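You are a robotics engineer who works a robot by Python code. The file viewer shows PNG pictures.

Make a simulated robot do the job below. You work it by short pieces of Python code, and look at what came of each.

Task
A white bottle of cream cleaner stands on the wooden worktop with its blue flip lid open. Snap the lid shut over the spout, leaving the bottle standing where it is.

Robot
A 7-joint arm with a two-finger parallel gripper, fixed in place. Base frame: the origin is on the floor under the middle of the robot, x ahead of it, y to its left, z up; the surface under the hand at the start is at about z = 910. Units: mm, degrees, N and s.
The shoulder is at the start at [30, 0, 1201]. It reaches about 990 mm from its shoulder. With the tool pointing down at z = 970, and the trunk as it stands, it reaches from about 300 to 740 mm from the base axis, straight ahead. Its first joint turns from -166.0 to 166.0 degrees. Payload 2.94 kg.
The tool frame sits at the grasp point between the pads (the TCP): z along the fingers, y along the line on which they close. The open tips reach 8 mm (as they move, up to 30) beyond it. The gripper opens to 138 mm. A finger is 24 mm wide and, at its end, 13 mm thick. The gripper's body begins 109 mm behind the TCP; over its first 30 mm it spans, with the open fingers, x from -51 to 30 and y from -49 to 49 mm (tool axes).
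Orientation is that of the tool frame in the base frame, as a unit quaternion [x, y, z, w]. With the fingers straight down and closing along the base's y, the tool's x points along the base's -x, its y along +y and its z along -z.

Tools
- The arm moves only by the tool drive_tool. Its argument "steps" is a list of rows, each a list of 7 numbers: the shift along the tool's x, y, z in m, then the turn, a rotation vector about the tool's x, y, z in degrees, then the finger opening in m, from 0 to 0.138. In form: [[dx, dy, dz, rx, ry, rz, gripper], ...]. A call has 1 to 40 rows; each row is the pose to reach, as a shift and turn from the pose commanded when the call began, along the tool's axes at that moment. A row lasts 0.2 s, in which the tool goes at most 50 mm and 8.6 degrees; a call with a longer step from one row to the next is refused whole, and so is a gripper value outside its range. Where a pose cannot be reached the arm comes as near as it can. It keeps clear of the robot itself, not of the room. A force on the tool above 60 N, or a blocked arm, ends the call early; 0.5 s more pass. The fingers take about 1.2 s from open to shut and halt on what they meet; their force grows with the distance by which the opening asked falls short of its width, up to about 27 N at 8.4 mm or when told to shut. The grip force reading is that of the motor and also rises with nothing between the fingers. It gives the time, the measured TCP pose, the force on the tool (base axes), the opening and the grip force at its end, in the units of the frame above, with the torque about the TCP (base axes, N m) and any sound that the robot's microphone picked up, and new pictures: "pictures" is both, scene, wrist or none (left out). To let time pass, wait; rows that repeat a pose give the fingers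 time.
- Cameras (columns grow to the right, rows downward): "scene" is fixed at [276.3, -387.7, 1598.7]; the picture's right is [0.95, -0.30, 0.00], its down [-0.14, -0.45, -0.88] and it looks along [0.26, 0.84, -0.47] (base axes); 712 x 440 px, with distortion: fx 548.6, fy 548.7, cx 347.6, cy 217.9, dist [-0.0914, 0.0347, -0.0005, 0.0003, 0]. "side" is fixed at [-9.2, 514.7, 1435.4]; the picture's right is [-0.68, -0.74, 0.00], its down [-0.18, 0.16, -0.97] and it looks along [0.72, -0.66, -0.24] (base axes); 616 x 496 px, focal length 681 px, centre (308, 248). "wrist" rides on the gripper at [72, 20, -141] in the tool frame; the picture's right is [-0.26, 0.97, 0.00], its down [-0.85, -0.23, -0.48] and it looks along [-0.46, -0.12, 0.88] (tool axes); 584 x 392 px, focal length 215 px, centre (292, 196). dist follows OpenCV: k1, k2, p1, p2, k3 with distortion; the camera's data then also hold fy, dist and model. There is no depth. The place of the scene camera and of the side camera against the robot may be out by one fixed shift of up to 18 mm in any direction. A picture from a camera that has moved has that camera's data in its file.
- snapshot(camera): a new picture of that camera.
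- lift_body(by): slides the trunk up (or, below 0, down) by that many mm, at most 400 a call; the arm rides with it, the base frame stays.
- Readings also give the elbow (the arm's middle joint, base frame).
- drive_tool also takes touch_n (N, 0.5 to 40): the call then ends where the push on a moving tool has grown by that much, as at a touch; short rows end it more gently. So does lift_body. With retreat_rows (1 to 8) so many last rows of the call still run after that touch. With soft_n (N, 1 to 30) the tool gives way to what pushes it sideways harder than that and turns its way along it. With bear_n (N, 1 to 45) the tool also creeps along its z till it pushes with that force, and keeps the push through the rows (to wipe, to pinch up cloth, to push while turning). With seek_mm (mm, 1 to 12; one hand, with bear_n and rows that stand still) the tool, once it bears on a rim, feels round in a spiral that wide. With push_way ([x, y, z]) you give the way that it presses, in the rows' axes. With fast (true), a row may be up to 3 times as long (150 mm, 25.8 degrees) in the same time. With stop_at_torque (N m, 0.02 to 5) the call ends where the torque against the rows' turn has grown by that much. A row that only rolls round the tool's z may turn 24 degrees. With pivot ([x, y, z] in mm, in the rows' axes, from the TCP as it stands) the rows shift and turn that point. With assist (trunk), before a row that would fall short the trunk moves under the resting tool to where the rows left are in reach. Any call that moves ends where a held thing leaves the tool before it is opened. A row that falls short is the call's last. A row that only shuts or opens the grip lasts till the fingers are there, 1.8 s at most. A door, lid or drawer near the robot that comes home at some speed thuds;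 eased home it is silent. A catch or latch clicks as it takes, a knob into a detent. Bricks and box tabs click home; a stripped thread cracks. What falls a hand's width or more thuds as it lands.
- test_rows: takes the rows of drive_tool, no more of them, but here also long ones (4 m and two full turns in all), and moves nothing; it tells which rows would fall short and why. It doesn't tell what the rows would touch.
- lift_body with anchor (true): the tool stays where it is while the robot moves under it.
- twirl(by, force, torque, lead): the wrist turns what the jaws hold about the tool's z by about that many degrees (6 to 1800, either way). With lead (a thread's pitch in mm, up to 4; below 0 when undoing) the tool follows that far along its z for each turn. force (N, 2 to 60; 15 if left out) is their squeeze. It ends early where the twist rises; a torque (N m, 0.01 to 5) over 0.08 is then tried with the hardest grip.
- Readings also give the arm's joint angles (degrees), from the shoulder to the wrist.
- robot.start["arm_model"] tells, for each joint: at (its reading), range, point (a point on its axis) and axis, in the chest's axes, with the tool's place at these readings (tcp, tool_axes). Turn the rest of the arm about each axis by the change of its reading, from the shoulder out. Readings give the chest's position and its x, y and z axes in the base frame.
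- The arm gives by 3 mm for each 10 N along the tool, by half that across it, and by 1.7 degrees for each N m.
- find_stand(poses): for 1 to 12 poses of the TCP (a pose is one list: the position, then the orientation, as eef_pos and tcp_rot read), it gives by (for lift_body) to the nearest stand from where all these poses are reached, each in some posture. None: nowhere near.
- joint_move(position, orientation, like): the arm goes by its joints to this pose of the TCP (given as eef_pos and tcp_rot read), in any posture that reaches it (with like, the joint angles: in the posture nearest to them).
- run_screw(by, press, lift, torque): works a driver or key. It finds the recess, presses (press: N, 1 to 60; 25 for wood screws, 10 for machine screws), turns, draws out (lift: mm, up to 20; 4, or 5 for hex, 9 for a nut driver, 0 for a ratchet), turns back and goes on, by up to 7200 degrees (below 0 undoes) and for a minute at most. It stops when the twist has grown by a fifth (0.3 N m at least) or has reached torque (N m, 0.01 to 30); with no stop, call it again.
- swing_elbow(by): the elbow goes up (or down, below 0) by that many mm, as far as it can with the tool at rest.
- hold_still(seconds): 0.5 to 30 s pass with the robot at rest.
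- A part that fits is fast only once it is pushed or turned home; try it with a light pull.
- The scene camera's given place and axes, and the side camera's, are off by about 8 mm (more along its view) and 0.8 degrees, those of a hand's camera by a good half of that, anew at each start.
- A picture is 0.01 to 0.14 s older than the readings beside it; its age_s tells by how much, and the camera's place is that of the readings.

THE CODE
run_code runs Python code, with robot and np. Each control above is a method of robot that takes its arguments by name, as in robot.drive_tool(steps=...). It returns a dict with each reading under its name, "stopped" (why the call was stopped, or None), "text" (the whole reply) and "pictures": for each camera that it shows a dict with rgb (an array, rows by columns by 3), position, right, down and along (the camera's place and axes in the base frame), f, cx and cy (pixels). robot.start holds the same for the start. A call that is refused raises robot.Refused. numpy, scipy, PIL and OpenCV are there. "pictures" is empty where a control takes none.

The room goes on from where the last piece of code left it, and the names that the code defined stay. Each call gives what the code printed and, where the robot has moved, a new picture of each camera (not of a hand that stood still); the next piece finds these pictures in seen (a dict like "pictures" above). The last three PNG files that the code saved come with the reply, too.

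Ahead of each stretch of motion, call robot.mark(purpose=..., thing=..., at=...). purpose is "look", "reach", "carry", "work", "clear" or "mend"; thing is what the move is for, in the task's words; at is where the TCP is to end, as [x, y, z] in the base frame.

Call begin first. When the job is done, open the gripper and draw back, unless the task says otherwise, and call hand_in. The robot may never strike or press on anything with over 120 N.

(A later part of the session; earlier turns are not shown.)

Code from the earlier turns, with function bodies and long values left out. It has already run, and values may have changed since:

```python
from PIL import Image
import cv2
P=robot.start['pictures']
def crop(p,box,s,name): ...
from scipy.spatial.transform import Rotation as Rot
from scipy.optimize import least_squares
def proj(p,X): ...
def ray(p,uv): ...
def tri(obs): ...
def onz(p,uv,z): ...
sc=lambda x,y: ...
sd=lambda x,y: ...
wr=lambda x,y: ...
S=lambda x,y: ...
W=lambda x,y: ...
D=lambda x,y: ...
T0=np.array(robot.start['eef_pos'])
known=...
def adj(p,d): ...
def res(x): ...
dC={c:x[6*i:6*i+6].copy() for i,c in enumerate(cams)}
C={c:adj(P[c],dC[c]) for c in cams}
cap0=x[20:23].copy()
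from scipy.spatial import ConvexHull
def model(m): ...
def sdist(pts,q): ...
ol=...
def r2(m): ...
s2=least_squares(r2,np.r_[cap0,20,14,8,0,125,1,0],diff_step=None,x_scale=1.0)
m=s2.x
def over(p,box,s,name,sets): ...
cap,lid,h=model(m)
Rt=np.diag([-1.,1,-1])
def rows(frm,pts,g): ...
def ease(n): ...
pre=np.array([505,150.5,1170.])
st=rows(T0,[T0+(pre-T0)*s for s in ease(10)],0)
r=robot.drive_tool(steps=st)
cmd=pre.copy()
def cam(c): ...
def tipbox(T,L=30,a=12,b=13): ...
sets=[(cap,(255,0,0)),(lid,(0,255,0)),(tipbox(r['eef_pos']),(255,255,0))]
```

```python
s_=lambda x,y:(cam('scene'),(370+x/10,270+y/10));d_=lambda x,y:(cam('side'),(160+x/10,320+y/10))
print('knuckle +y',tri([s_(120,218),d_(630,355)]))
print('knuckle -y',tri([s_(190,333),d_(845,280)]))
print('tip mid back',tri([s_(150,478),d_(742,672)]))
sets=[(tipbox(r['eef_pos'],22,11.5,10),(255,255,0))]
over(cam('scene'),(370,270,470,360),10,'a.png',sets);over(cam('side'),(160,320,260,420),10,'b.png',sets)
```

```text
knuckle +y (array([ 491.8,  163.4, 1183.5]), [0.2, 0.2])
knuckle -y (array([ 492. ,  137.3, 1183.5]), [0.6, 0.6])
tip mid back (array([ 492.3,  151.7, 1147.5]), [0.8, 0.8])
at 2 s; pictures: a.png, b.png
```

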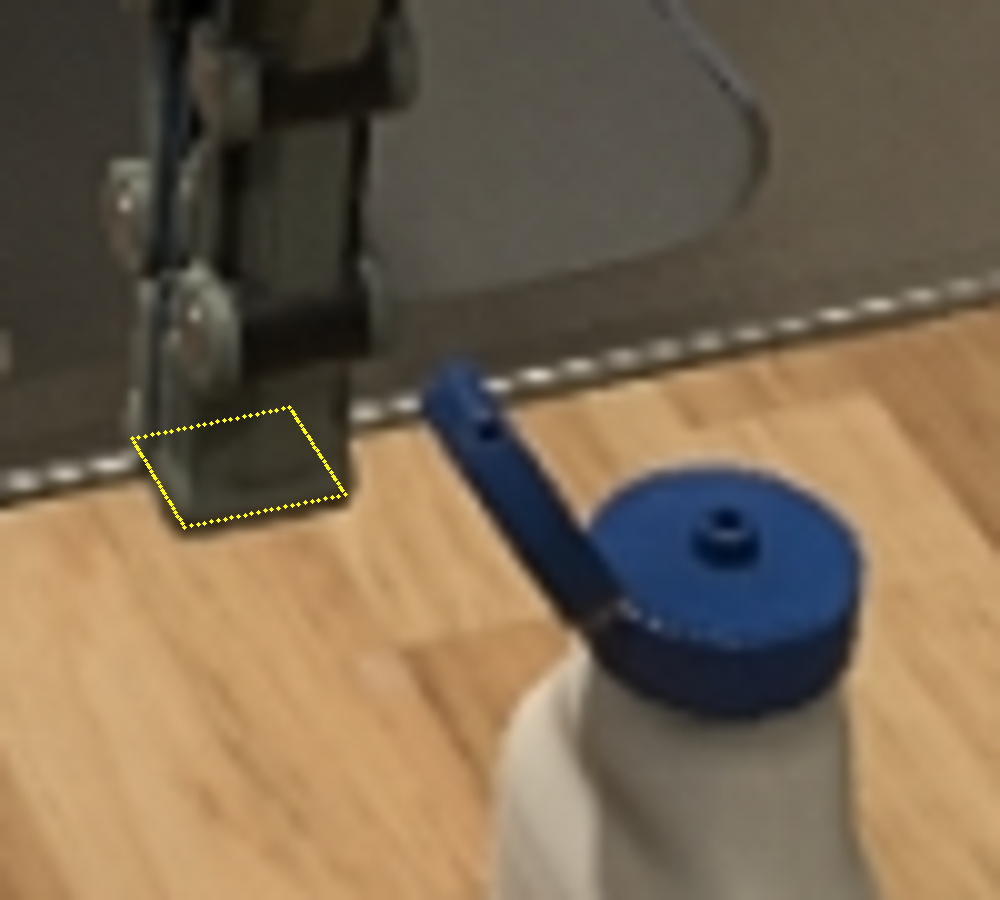

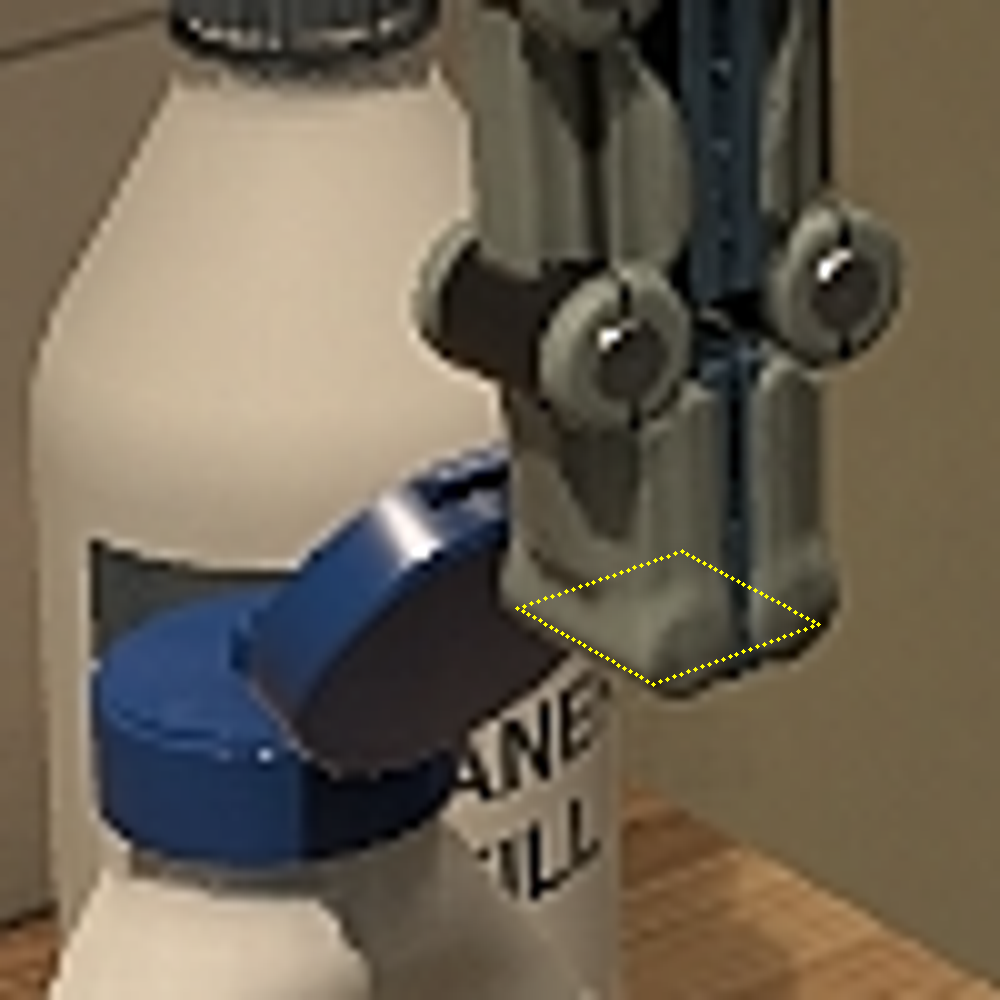

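```python
hx,hz_,tt,rr=559.3,1117.4,7.6,31.5
def tcp_at(th):
    a=np.radians(th)
    if th>=90:
        E=np.array([hx+40.2*np.cos(a)-tt*np.sin(a),hz_+40.2*np.sin(a)+tt*np.cos(a)-(40.2-rr)])
    else:
        E=np.array([hx+rr*np.cos(a)-tt*np.sin(a),hz_+rr*np.sin(a)+tt*np.cos(a)])
    return np.array([E[0]-11.5,150.4,E[1]+23])
pts=[[510,150.5,1166],[516,150.4,1163.5]]+[tcp_at(t) for t in(118,111,104,97,90,82,74)]
print(np.array(pts))
robot.mark(purpose='work',thing='blue flip lid',at=pts[-1].tolist())
r=robot.drive_tool(steps=rows(cmd,pts,0));print(r['text']);cmd=pts[-1].copy()
```

```text
[[ 510.    150.5  1166.  ]
 [ 516.    150.4  1163.5 ]
 [ 522.22  150.4  1163.63]
 [ 526.3   150.4  1166.51]
 [ 530.7   150.4  1168.87]
 [ 535.36  150.4  1170.67]
 [ 540.2   150.4  1171.9 ]
 [ 544.66  150.4  1172.65]
 [ 549.18  150.4  1172.77]]
t: 4.7
eef_pos: [548.1, 149.6, 1173.4]
tcp_rot: [0.0, 1.0, -0.001, -0.002]
ft_force: [-0.8, -0.8, -0.1]
ft_torque: [-0.04, -0.02, 0.01]
gripper_width: 0.0
grasp_force: 15.7
joint angles: [-19.5, 27.1, -5.0, 78.5, 2.4, 74.7, 14.4]
elbow: [214.9, 63.1, 1508.1]
joints allow a turn about the tool's z of: [170.0, -200.0]
trunk travel left (down, up): [-421.0, 33.0]
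chest position: [-1.1, -0.2, 1202.1]
chest axes: [[1.0, 0.0, 0.0001], [0.0, 1.0, 0.0], [-0.0001, 0.0, 1.0]]
at 5 s; pictures: scene, wrist, side
```

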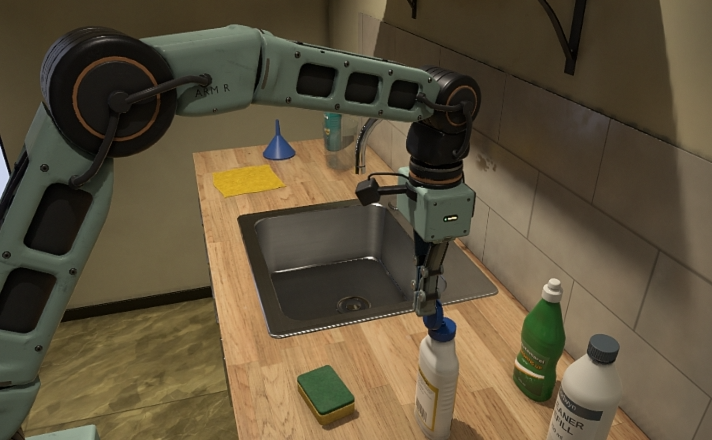

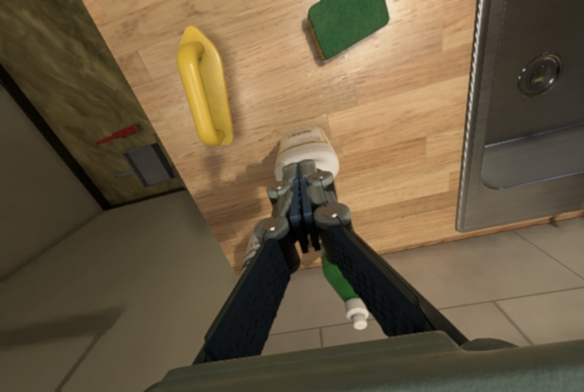

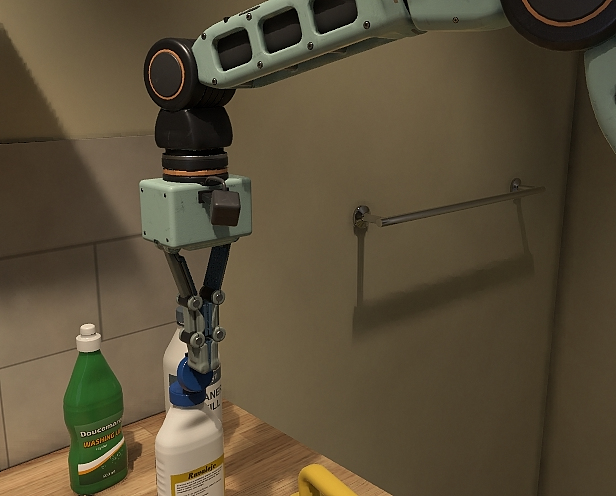

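```python
def show(th):
    mm=m.copy();mm[7]=th;c_,l_,_=model(mm)
    sets=[(c_,(255,0,0)),(l_[::2],(0,255,0))]
    over(cam('scene'),(390,270,490,360),10,'a.png',sets);over(cam('side'),(140,330,240,430),10,'b.png',sets)
show(74)
```

```text
at 5 s; pictures: a.png, b.png
```

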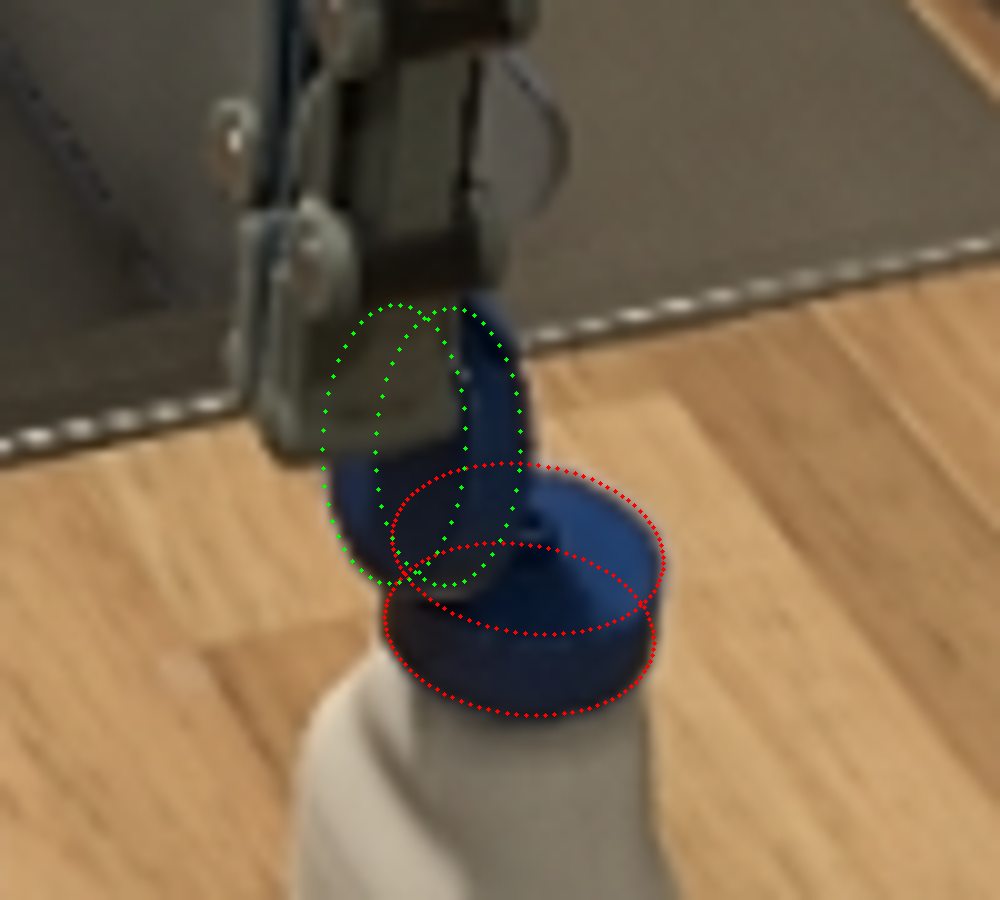

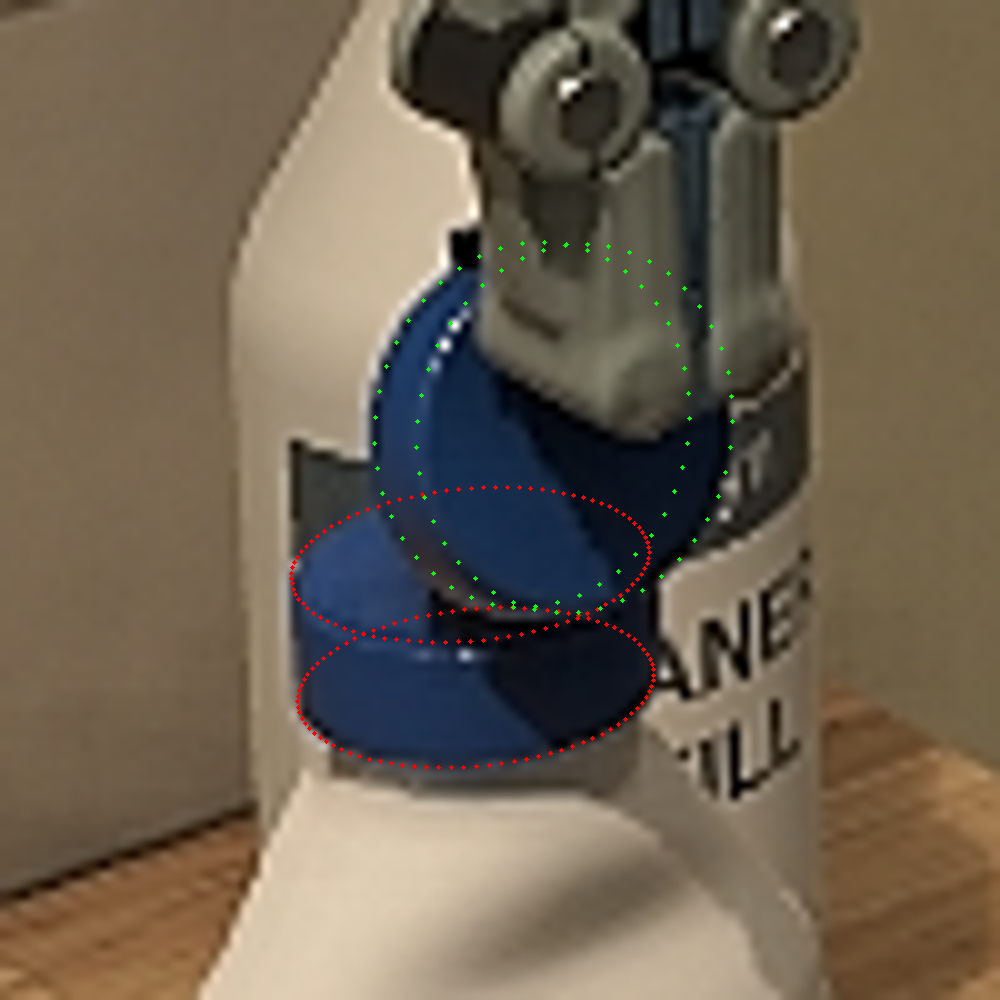

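```python
pts=[tcp_at(t) for t in(66,58,50,42,34,26,19,13,8,4,0)]
print(np.array(pts))
robot.mark(purpose='work',thing='blue flip lid',at=pts[-1].tolist())
r=robot.drive_tool(steps=rows(cmd,pts,0),touch_n=5);print(r['text']);cmd=pts[-1].copy()
```

```text
[[ 553.67  150.4  1172.27]
 [ 558.05  150.4  1171.14]
 [ 562.23  150.4  1169.42]
 [ 566.12  150.4  1167.13]
 [ 569.66  150.4  1164.32]
 [ 572.78  150.4  1161.04]
 [ 575.11  150.4  1157.84]
 [ 576.78  150.4  1154.89]
 [ 577.94  150.4  1152.31]
 [ 578.69  150.4  1150.18]
 [ 579.3   150.4  1148.  ]]
t: 7.7
eef_pos: [577.5, 150.4, 1151.6]
tcp_rot: [0.0, 1.0, -0.001, -0.001]
ft_force: [0.3, 0.3, 0.3]
ft_torque: [0.01, 0.02, -0.02]
gripper_width: 0.0
grasp_force: 20.2
joint angles: [-18.3, 32.8, -4.9, 73.0, 2.7, 74.5, 13.5]
elbow: [244.0, 68.7, 1486.1]
joints allow a turn about the tool's z of: [180.0, -210.0]
trunk travel left (down, up): [-421.0, 33.0]
chest position: [-1.0, -0.2, 1202.1]
chest axes: [[1.0, 0.0, 0.0], [0.0, 1.0, 0.0], [0.0, 0.0, 1.0]]
heard: click
stopped in row 11: the force on the tool changed by as much as was asked; the commanded pose now lies on the row's line, as far along as the tool got
at 8 s; pictures: scene, wrist, side
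```

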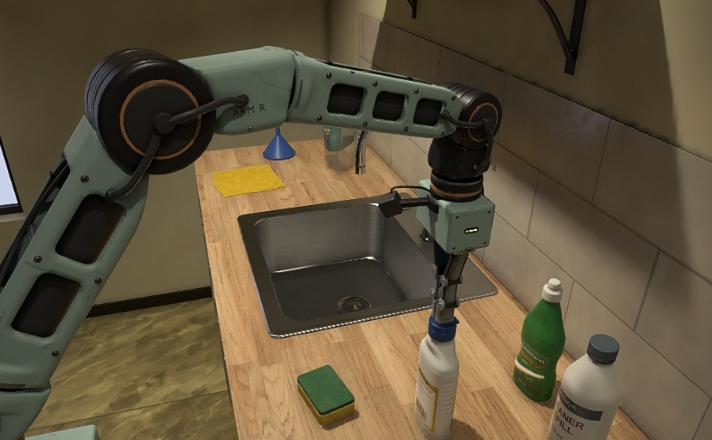

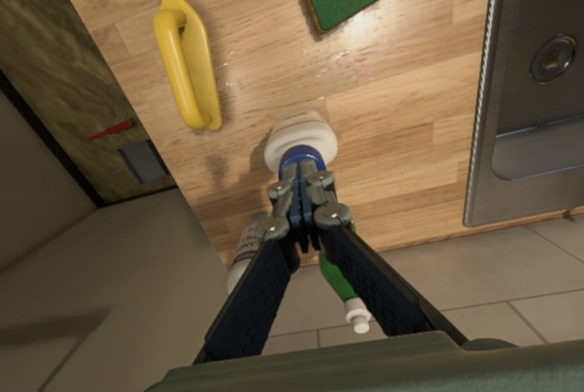

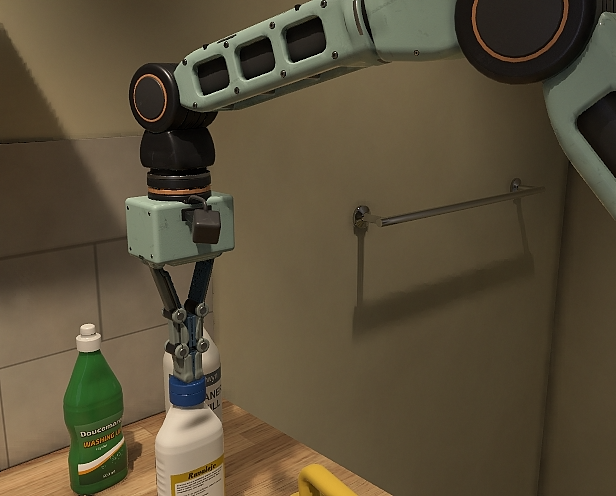

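```python
show(0)
```

```text
at 8 s; pictures: a.png, b.png
```

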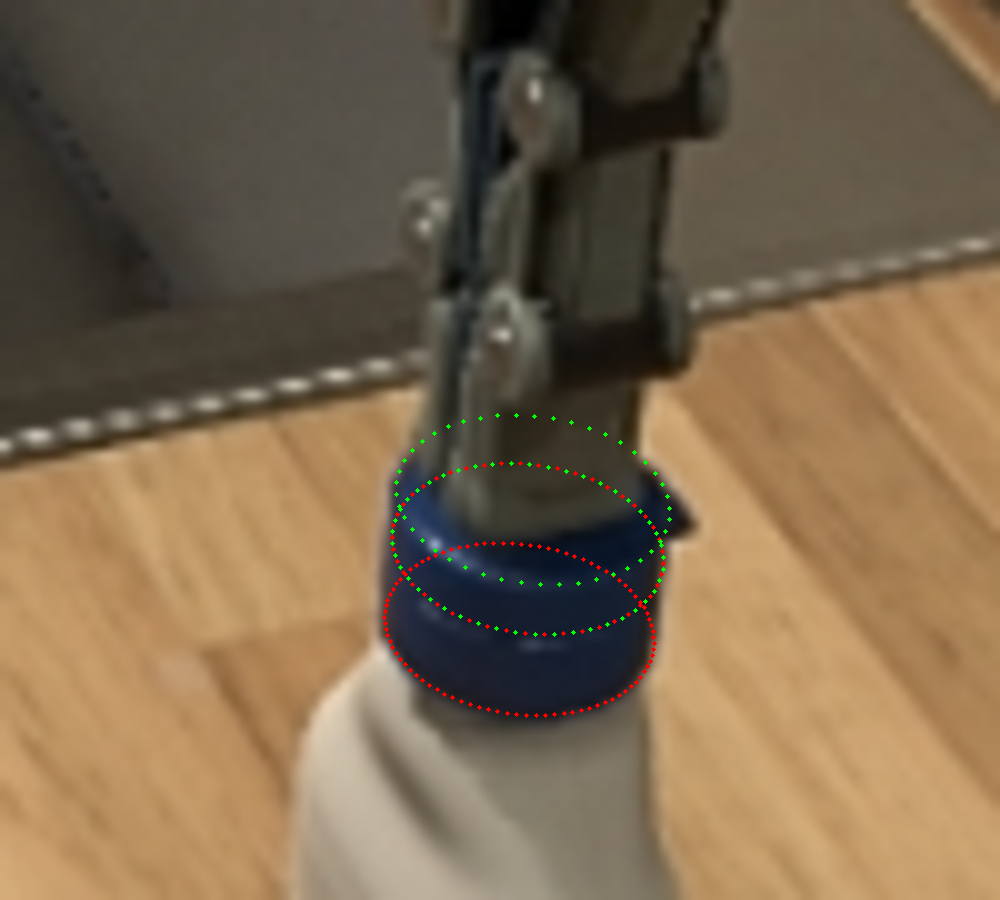

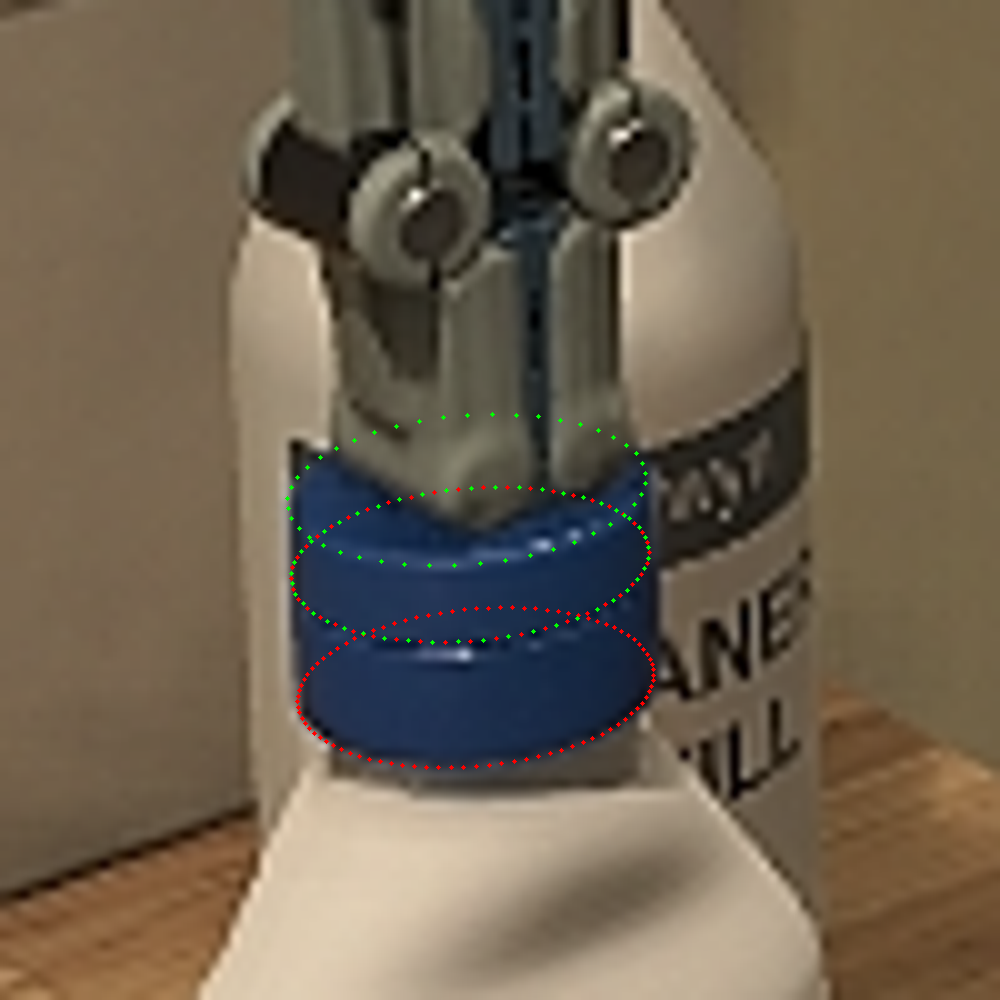

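```python
cur=np.array(r['eef_pos']);e=ease(8)
pts=[cur+np.array([-60*s*s,0,120*s]) for s in e]
robot.mark(purpose='clear',thing='blue flip lid',at=pts[-1].tolist())
r=robot.drive_tool(steps=rows(cur,pts,[0,0,0,.138,.138,.138,.138,.138]));print(r['text'])
```

```text
t: 9.7
eef_pos: [519.7, 151.1, 1271.4]
tcp_rot: [0.001, 1.0, -0.003, 0.001]
ft_force: [-0.1, 0.0, -0.2]
ft_torque: [0.01, 0.01, -0.01]
gripper_width: 137.3
grasp_force: 0.1
joint angles: [-20.4, 20.8, -4.6, 71.9, 1.3, 87.3, 16.1]
elbow: [178.3, 54.0, 1524.0]
joints allow a turn about the tool's z of: [170.0, -200.0]
trunk travel left (down, up): [-421.0, 33.0]
chest position: [-0.8, -0.2, 1202.1]
chest axes: [[1.0, 0.0, -0.0002], [0.0, 1.0, 0.0], [0.0002, 0.0, 1.0]]
at 10 s; pictures: scene, wrist, side
```

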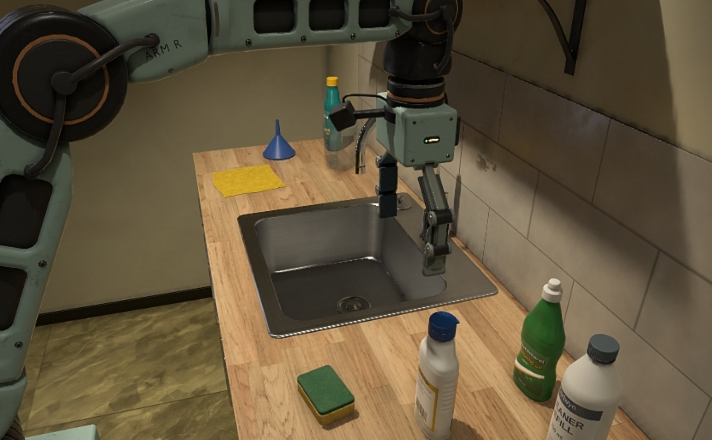

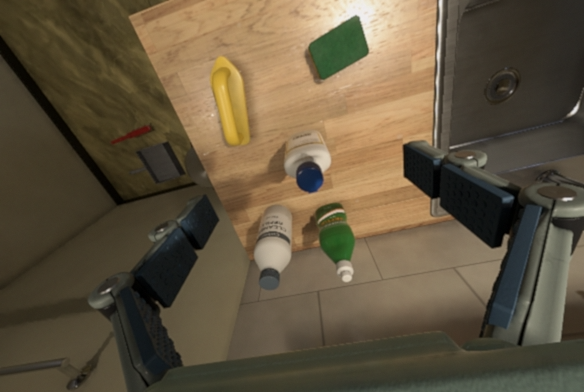

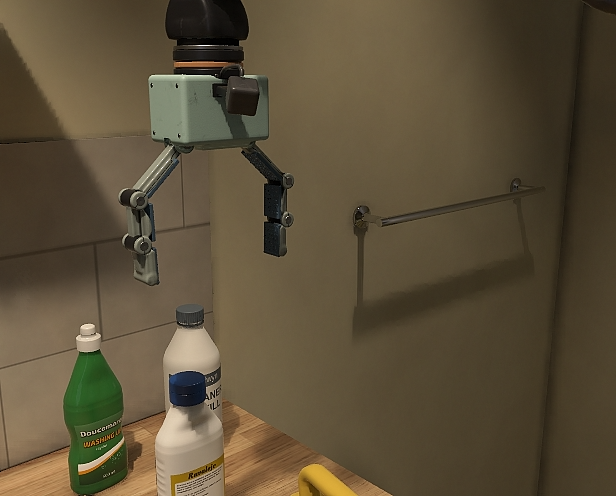

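```python
show(0);crop(seen['wrist'],(265,150,365,250),9,'c.png')
```

```text
at 10 s; pictures: a.png, b.png, c.png
```

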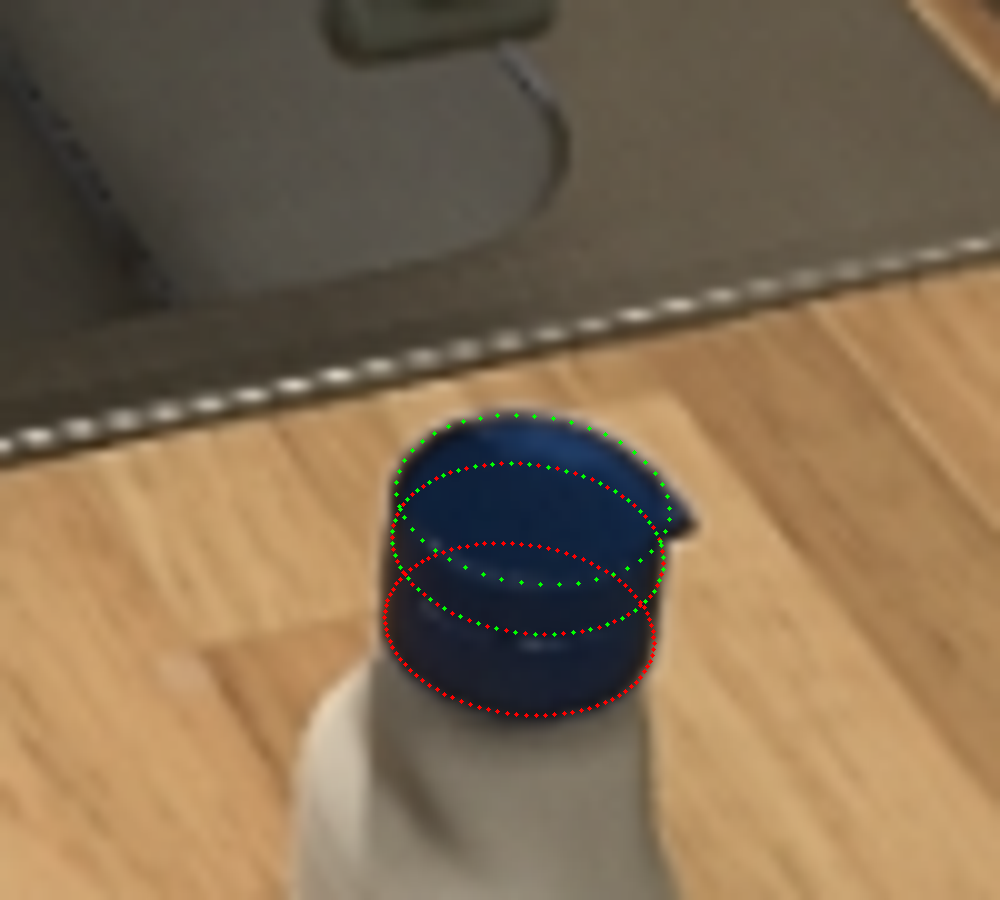

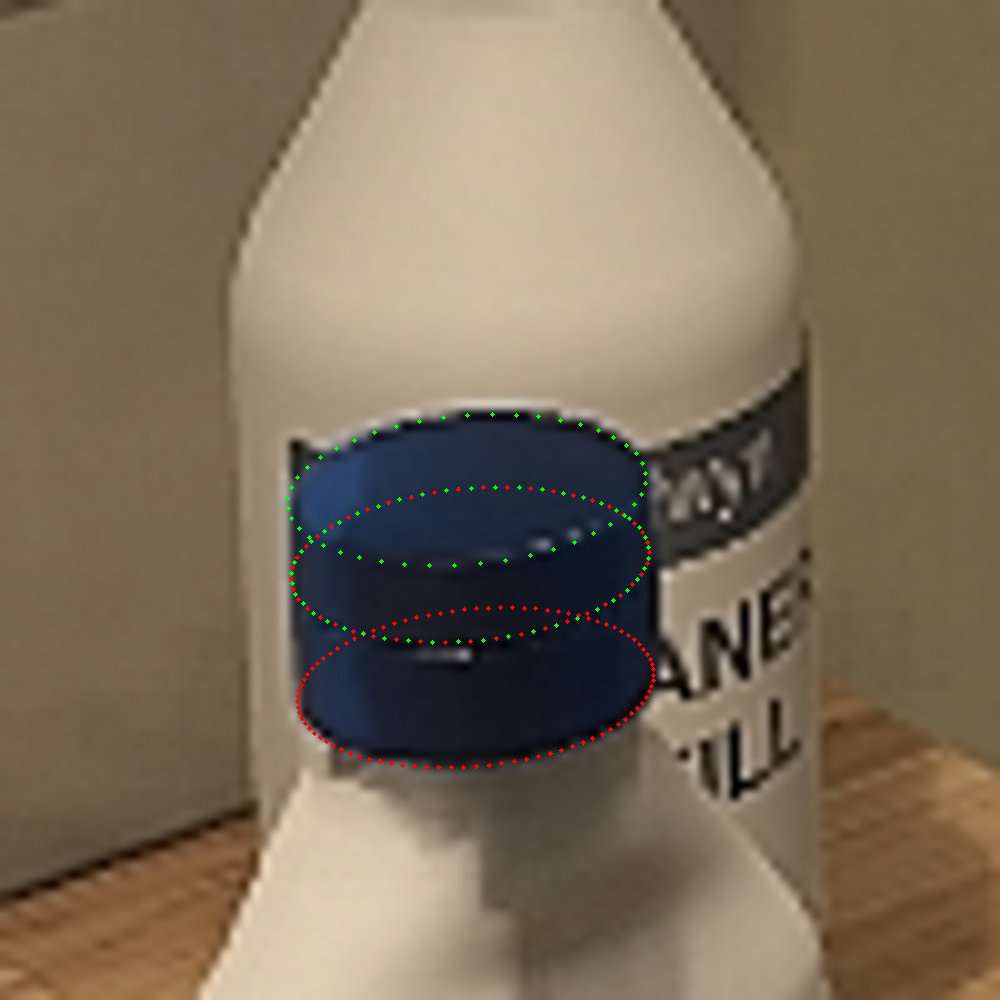

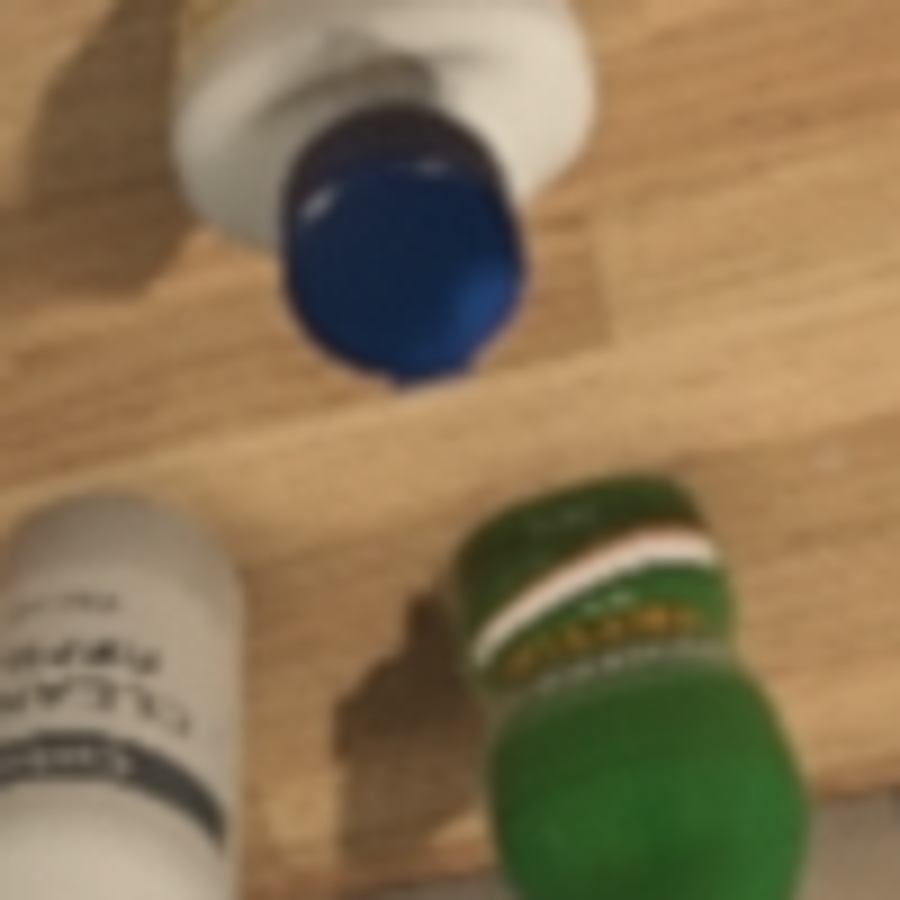

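Request:
hand_in()

```text
Handed in.
```

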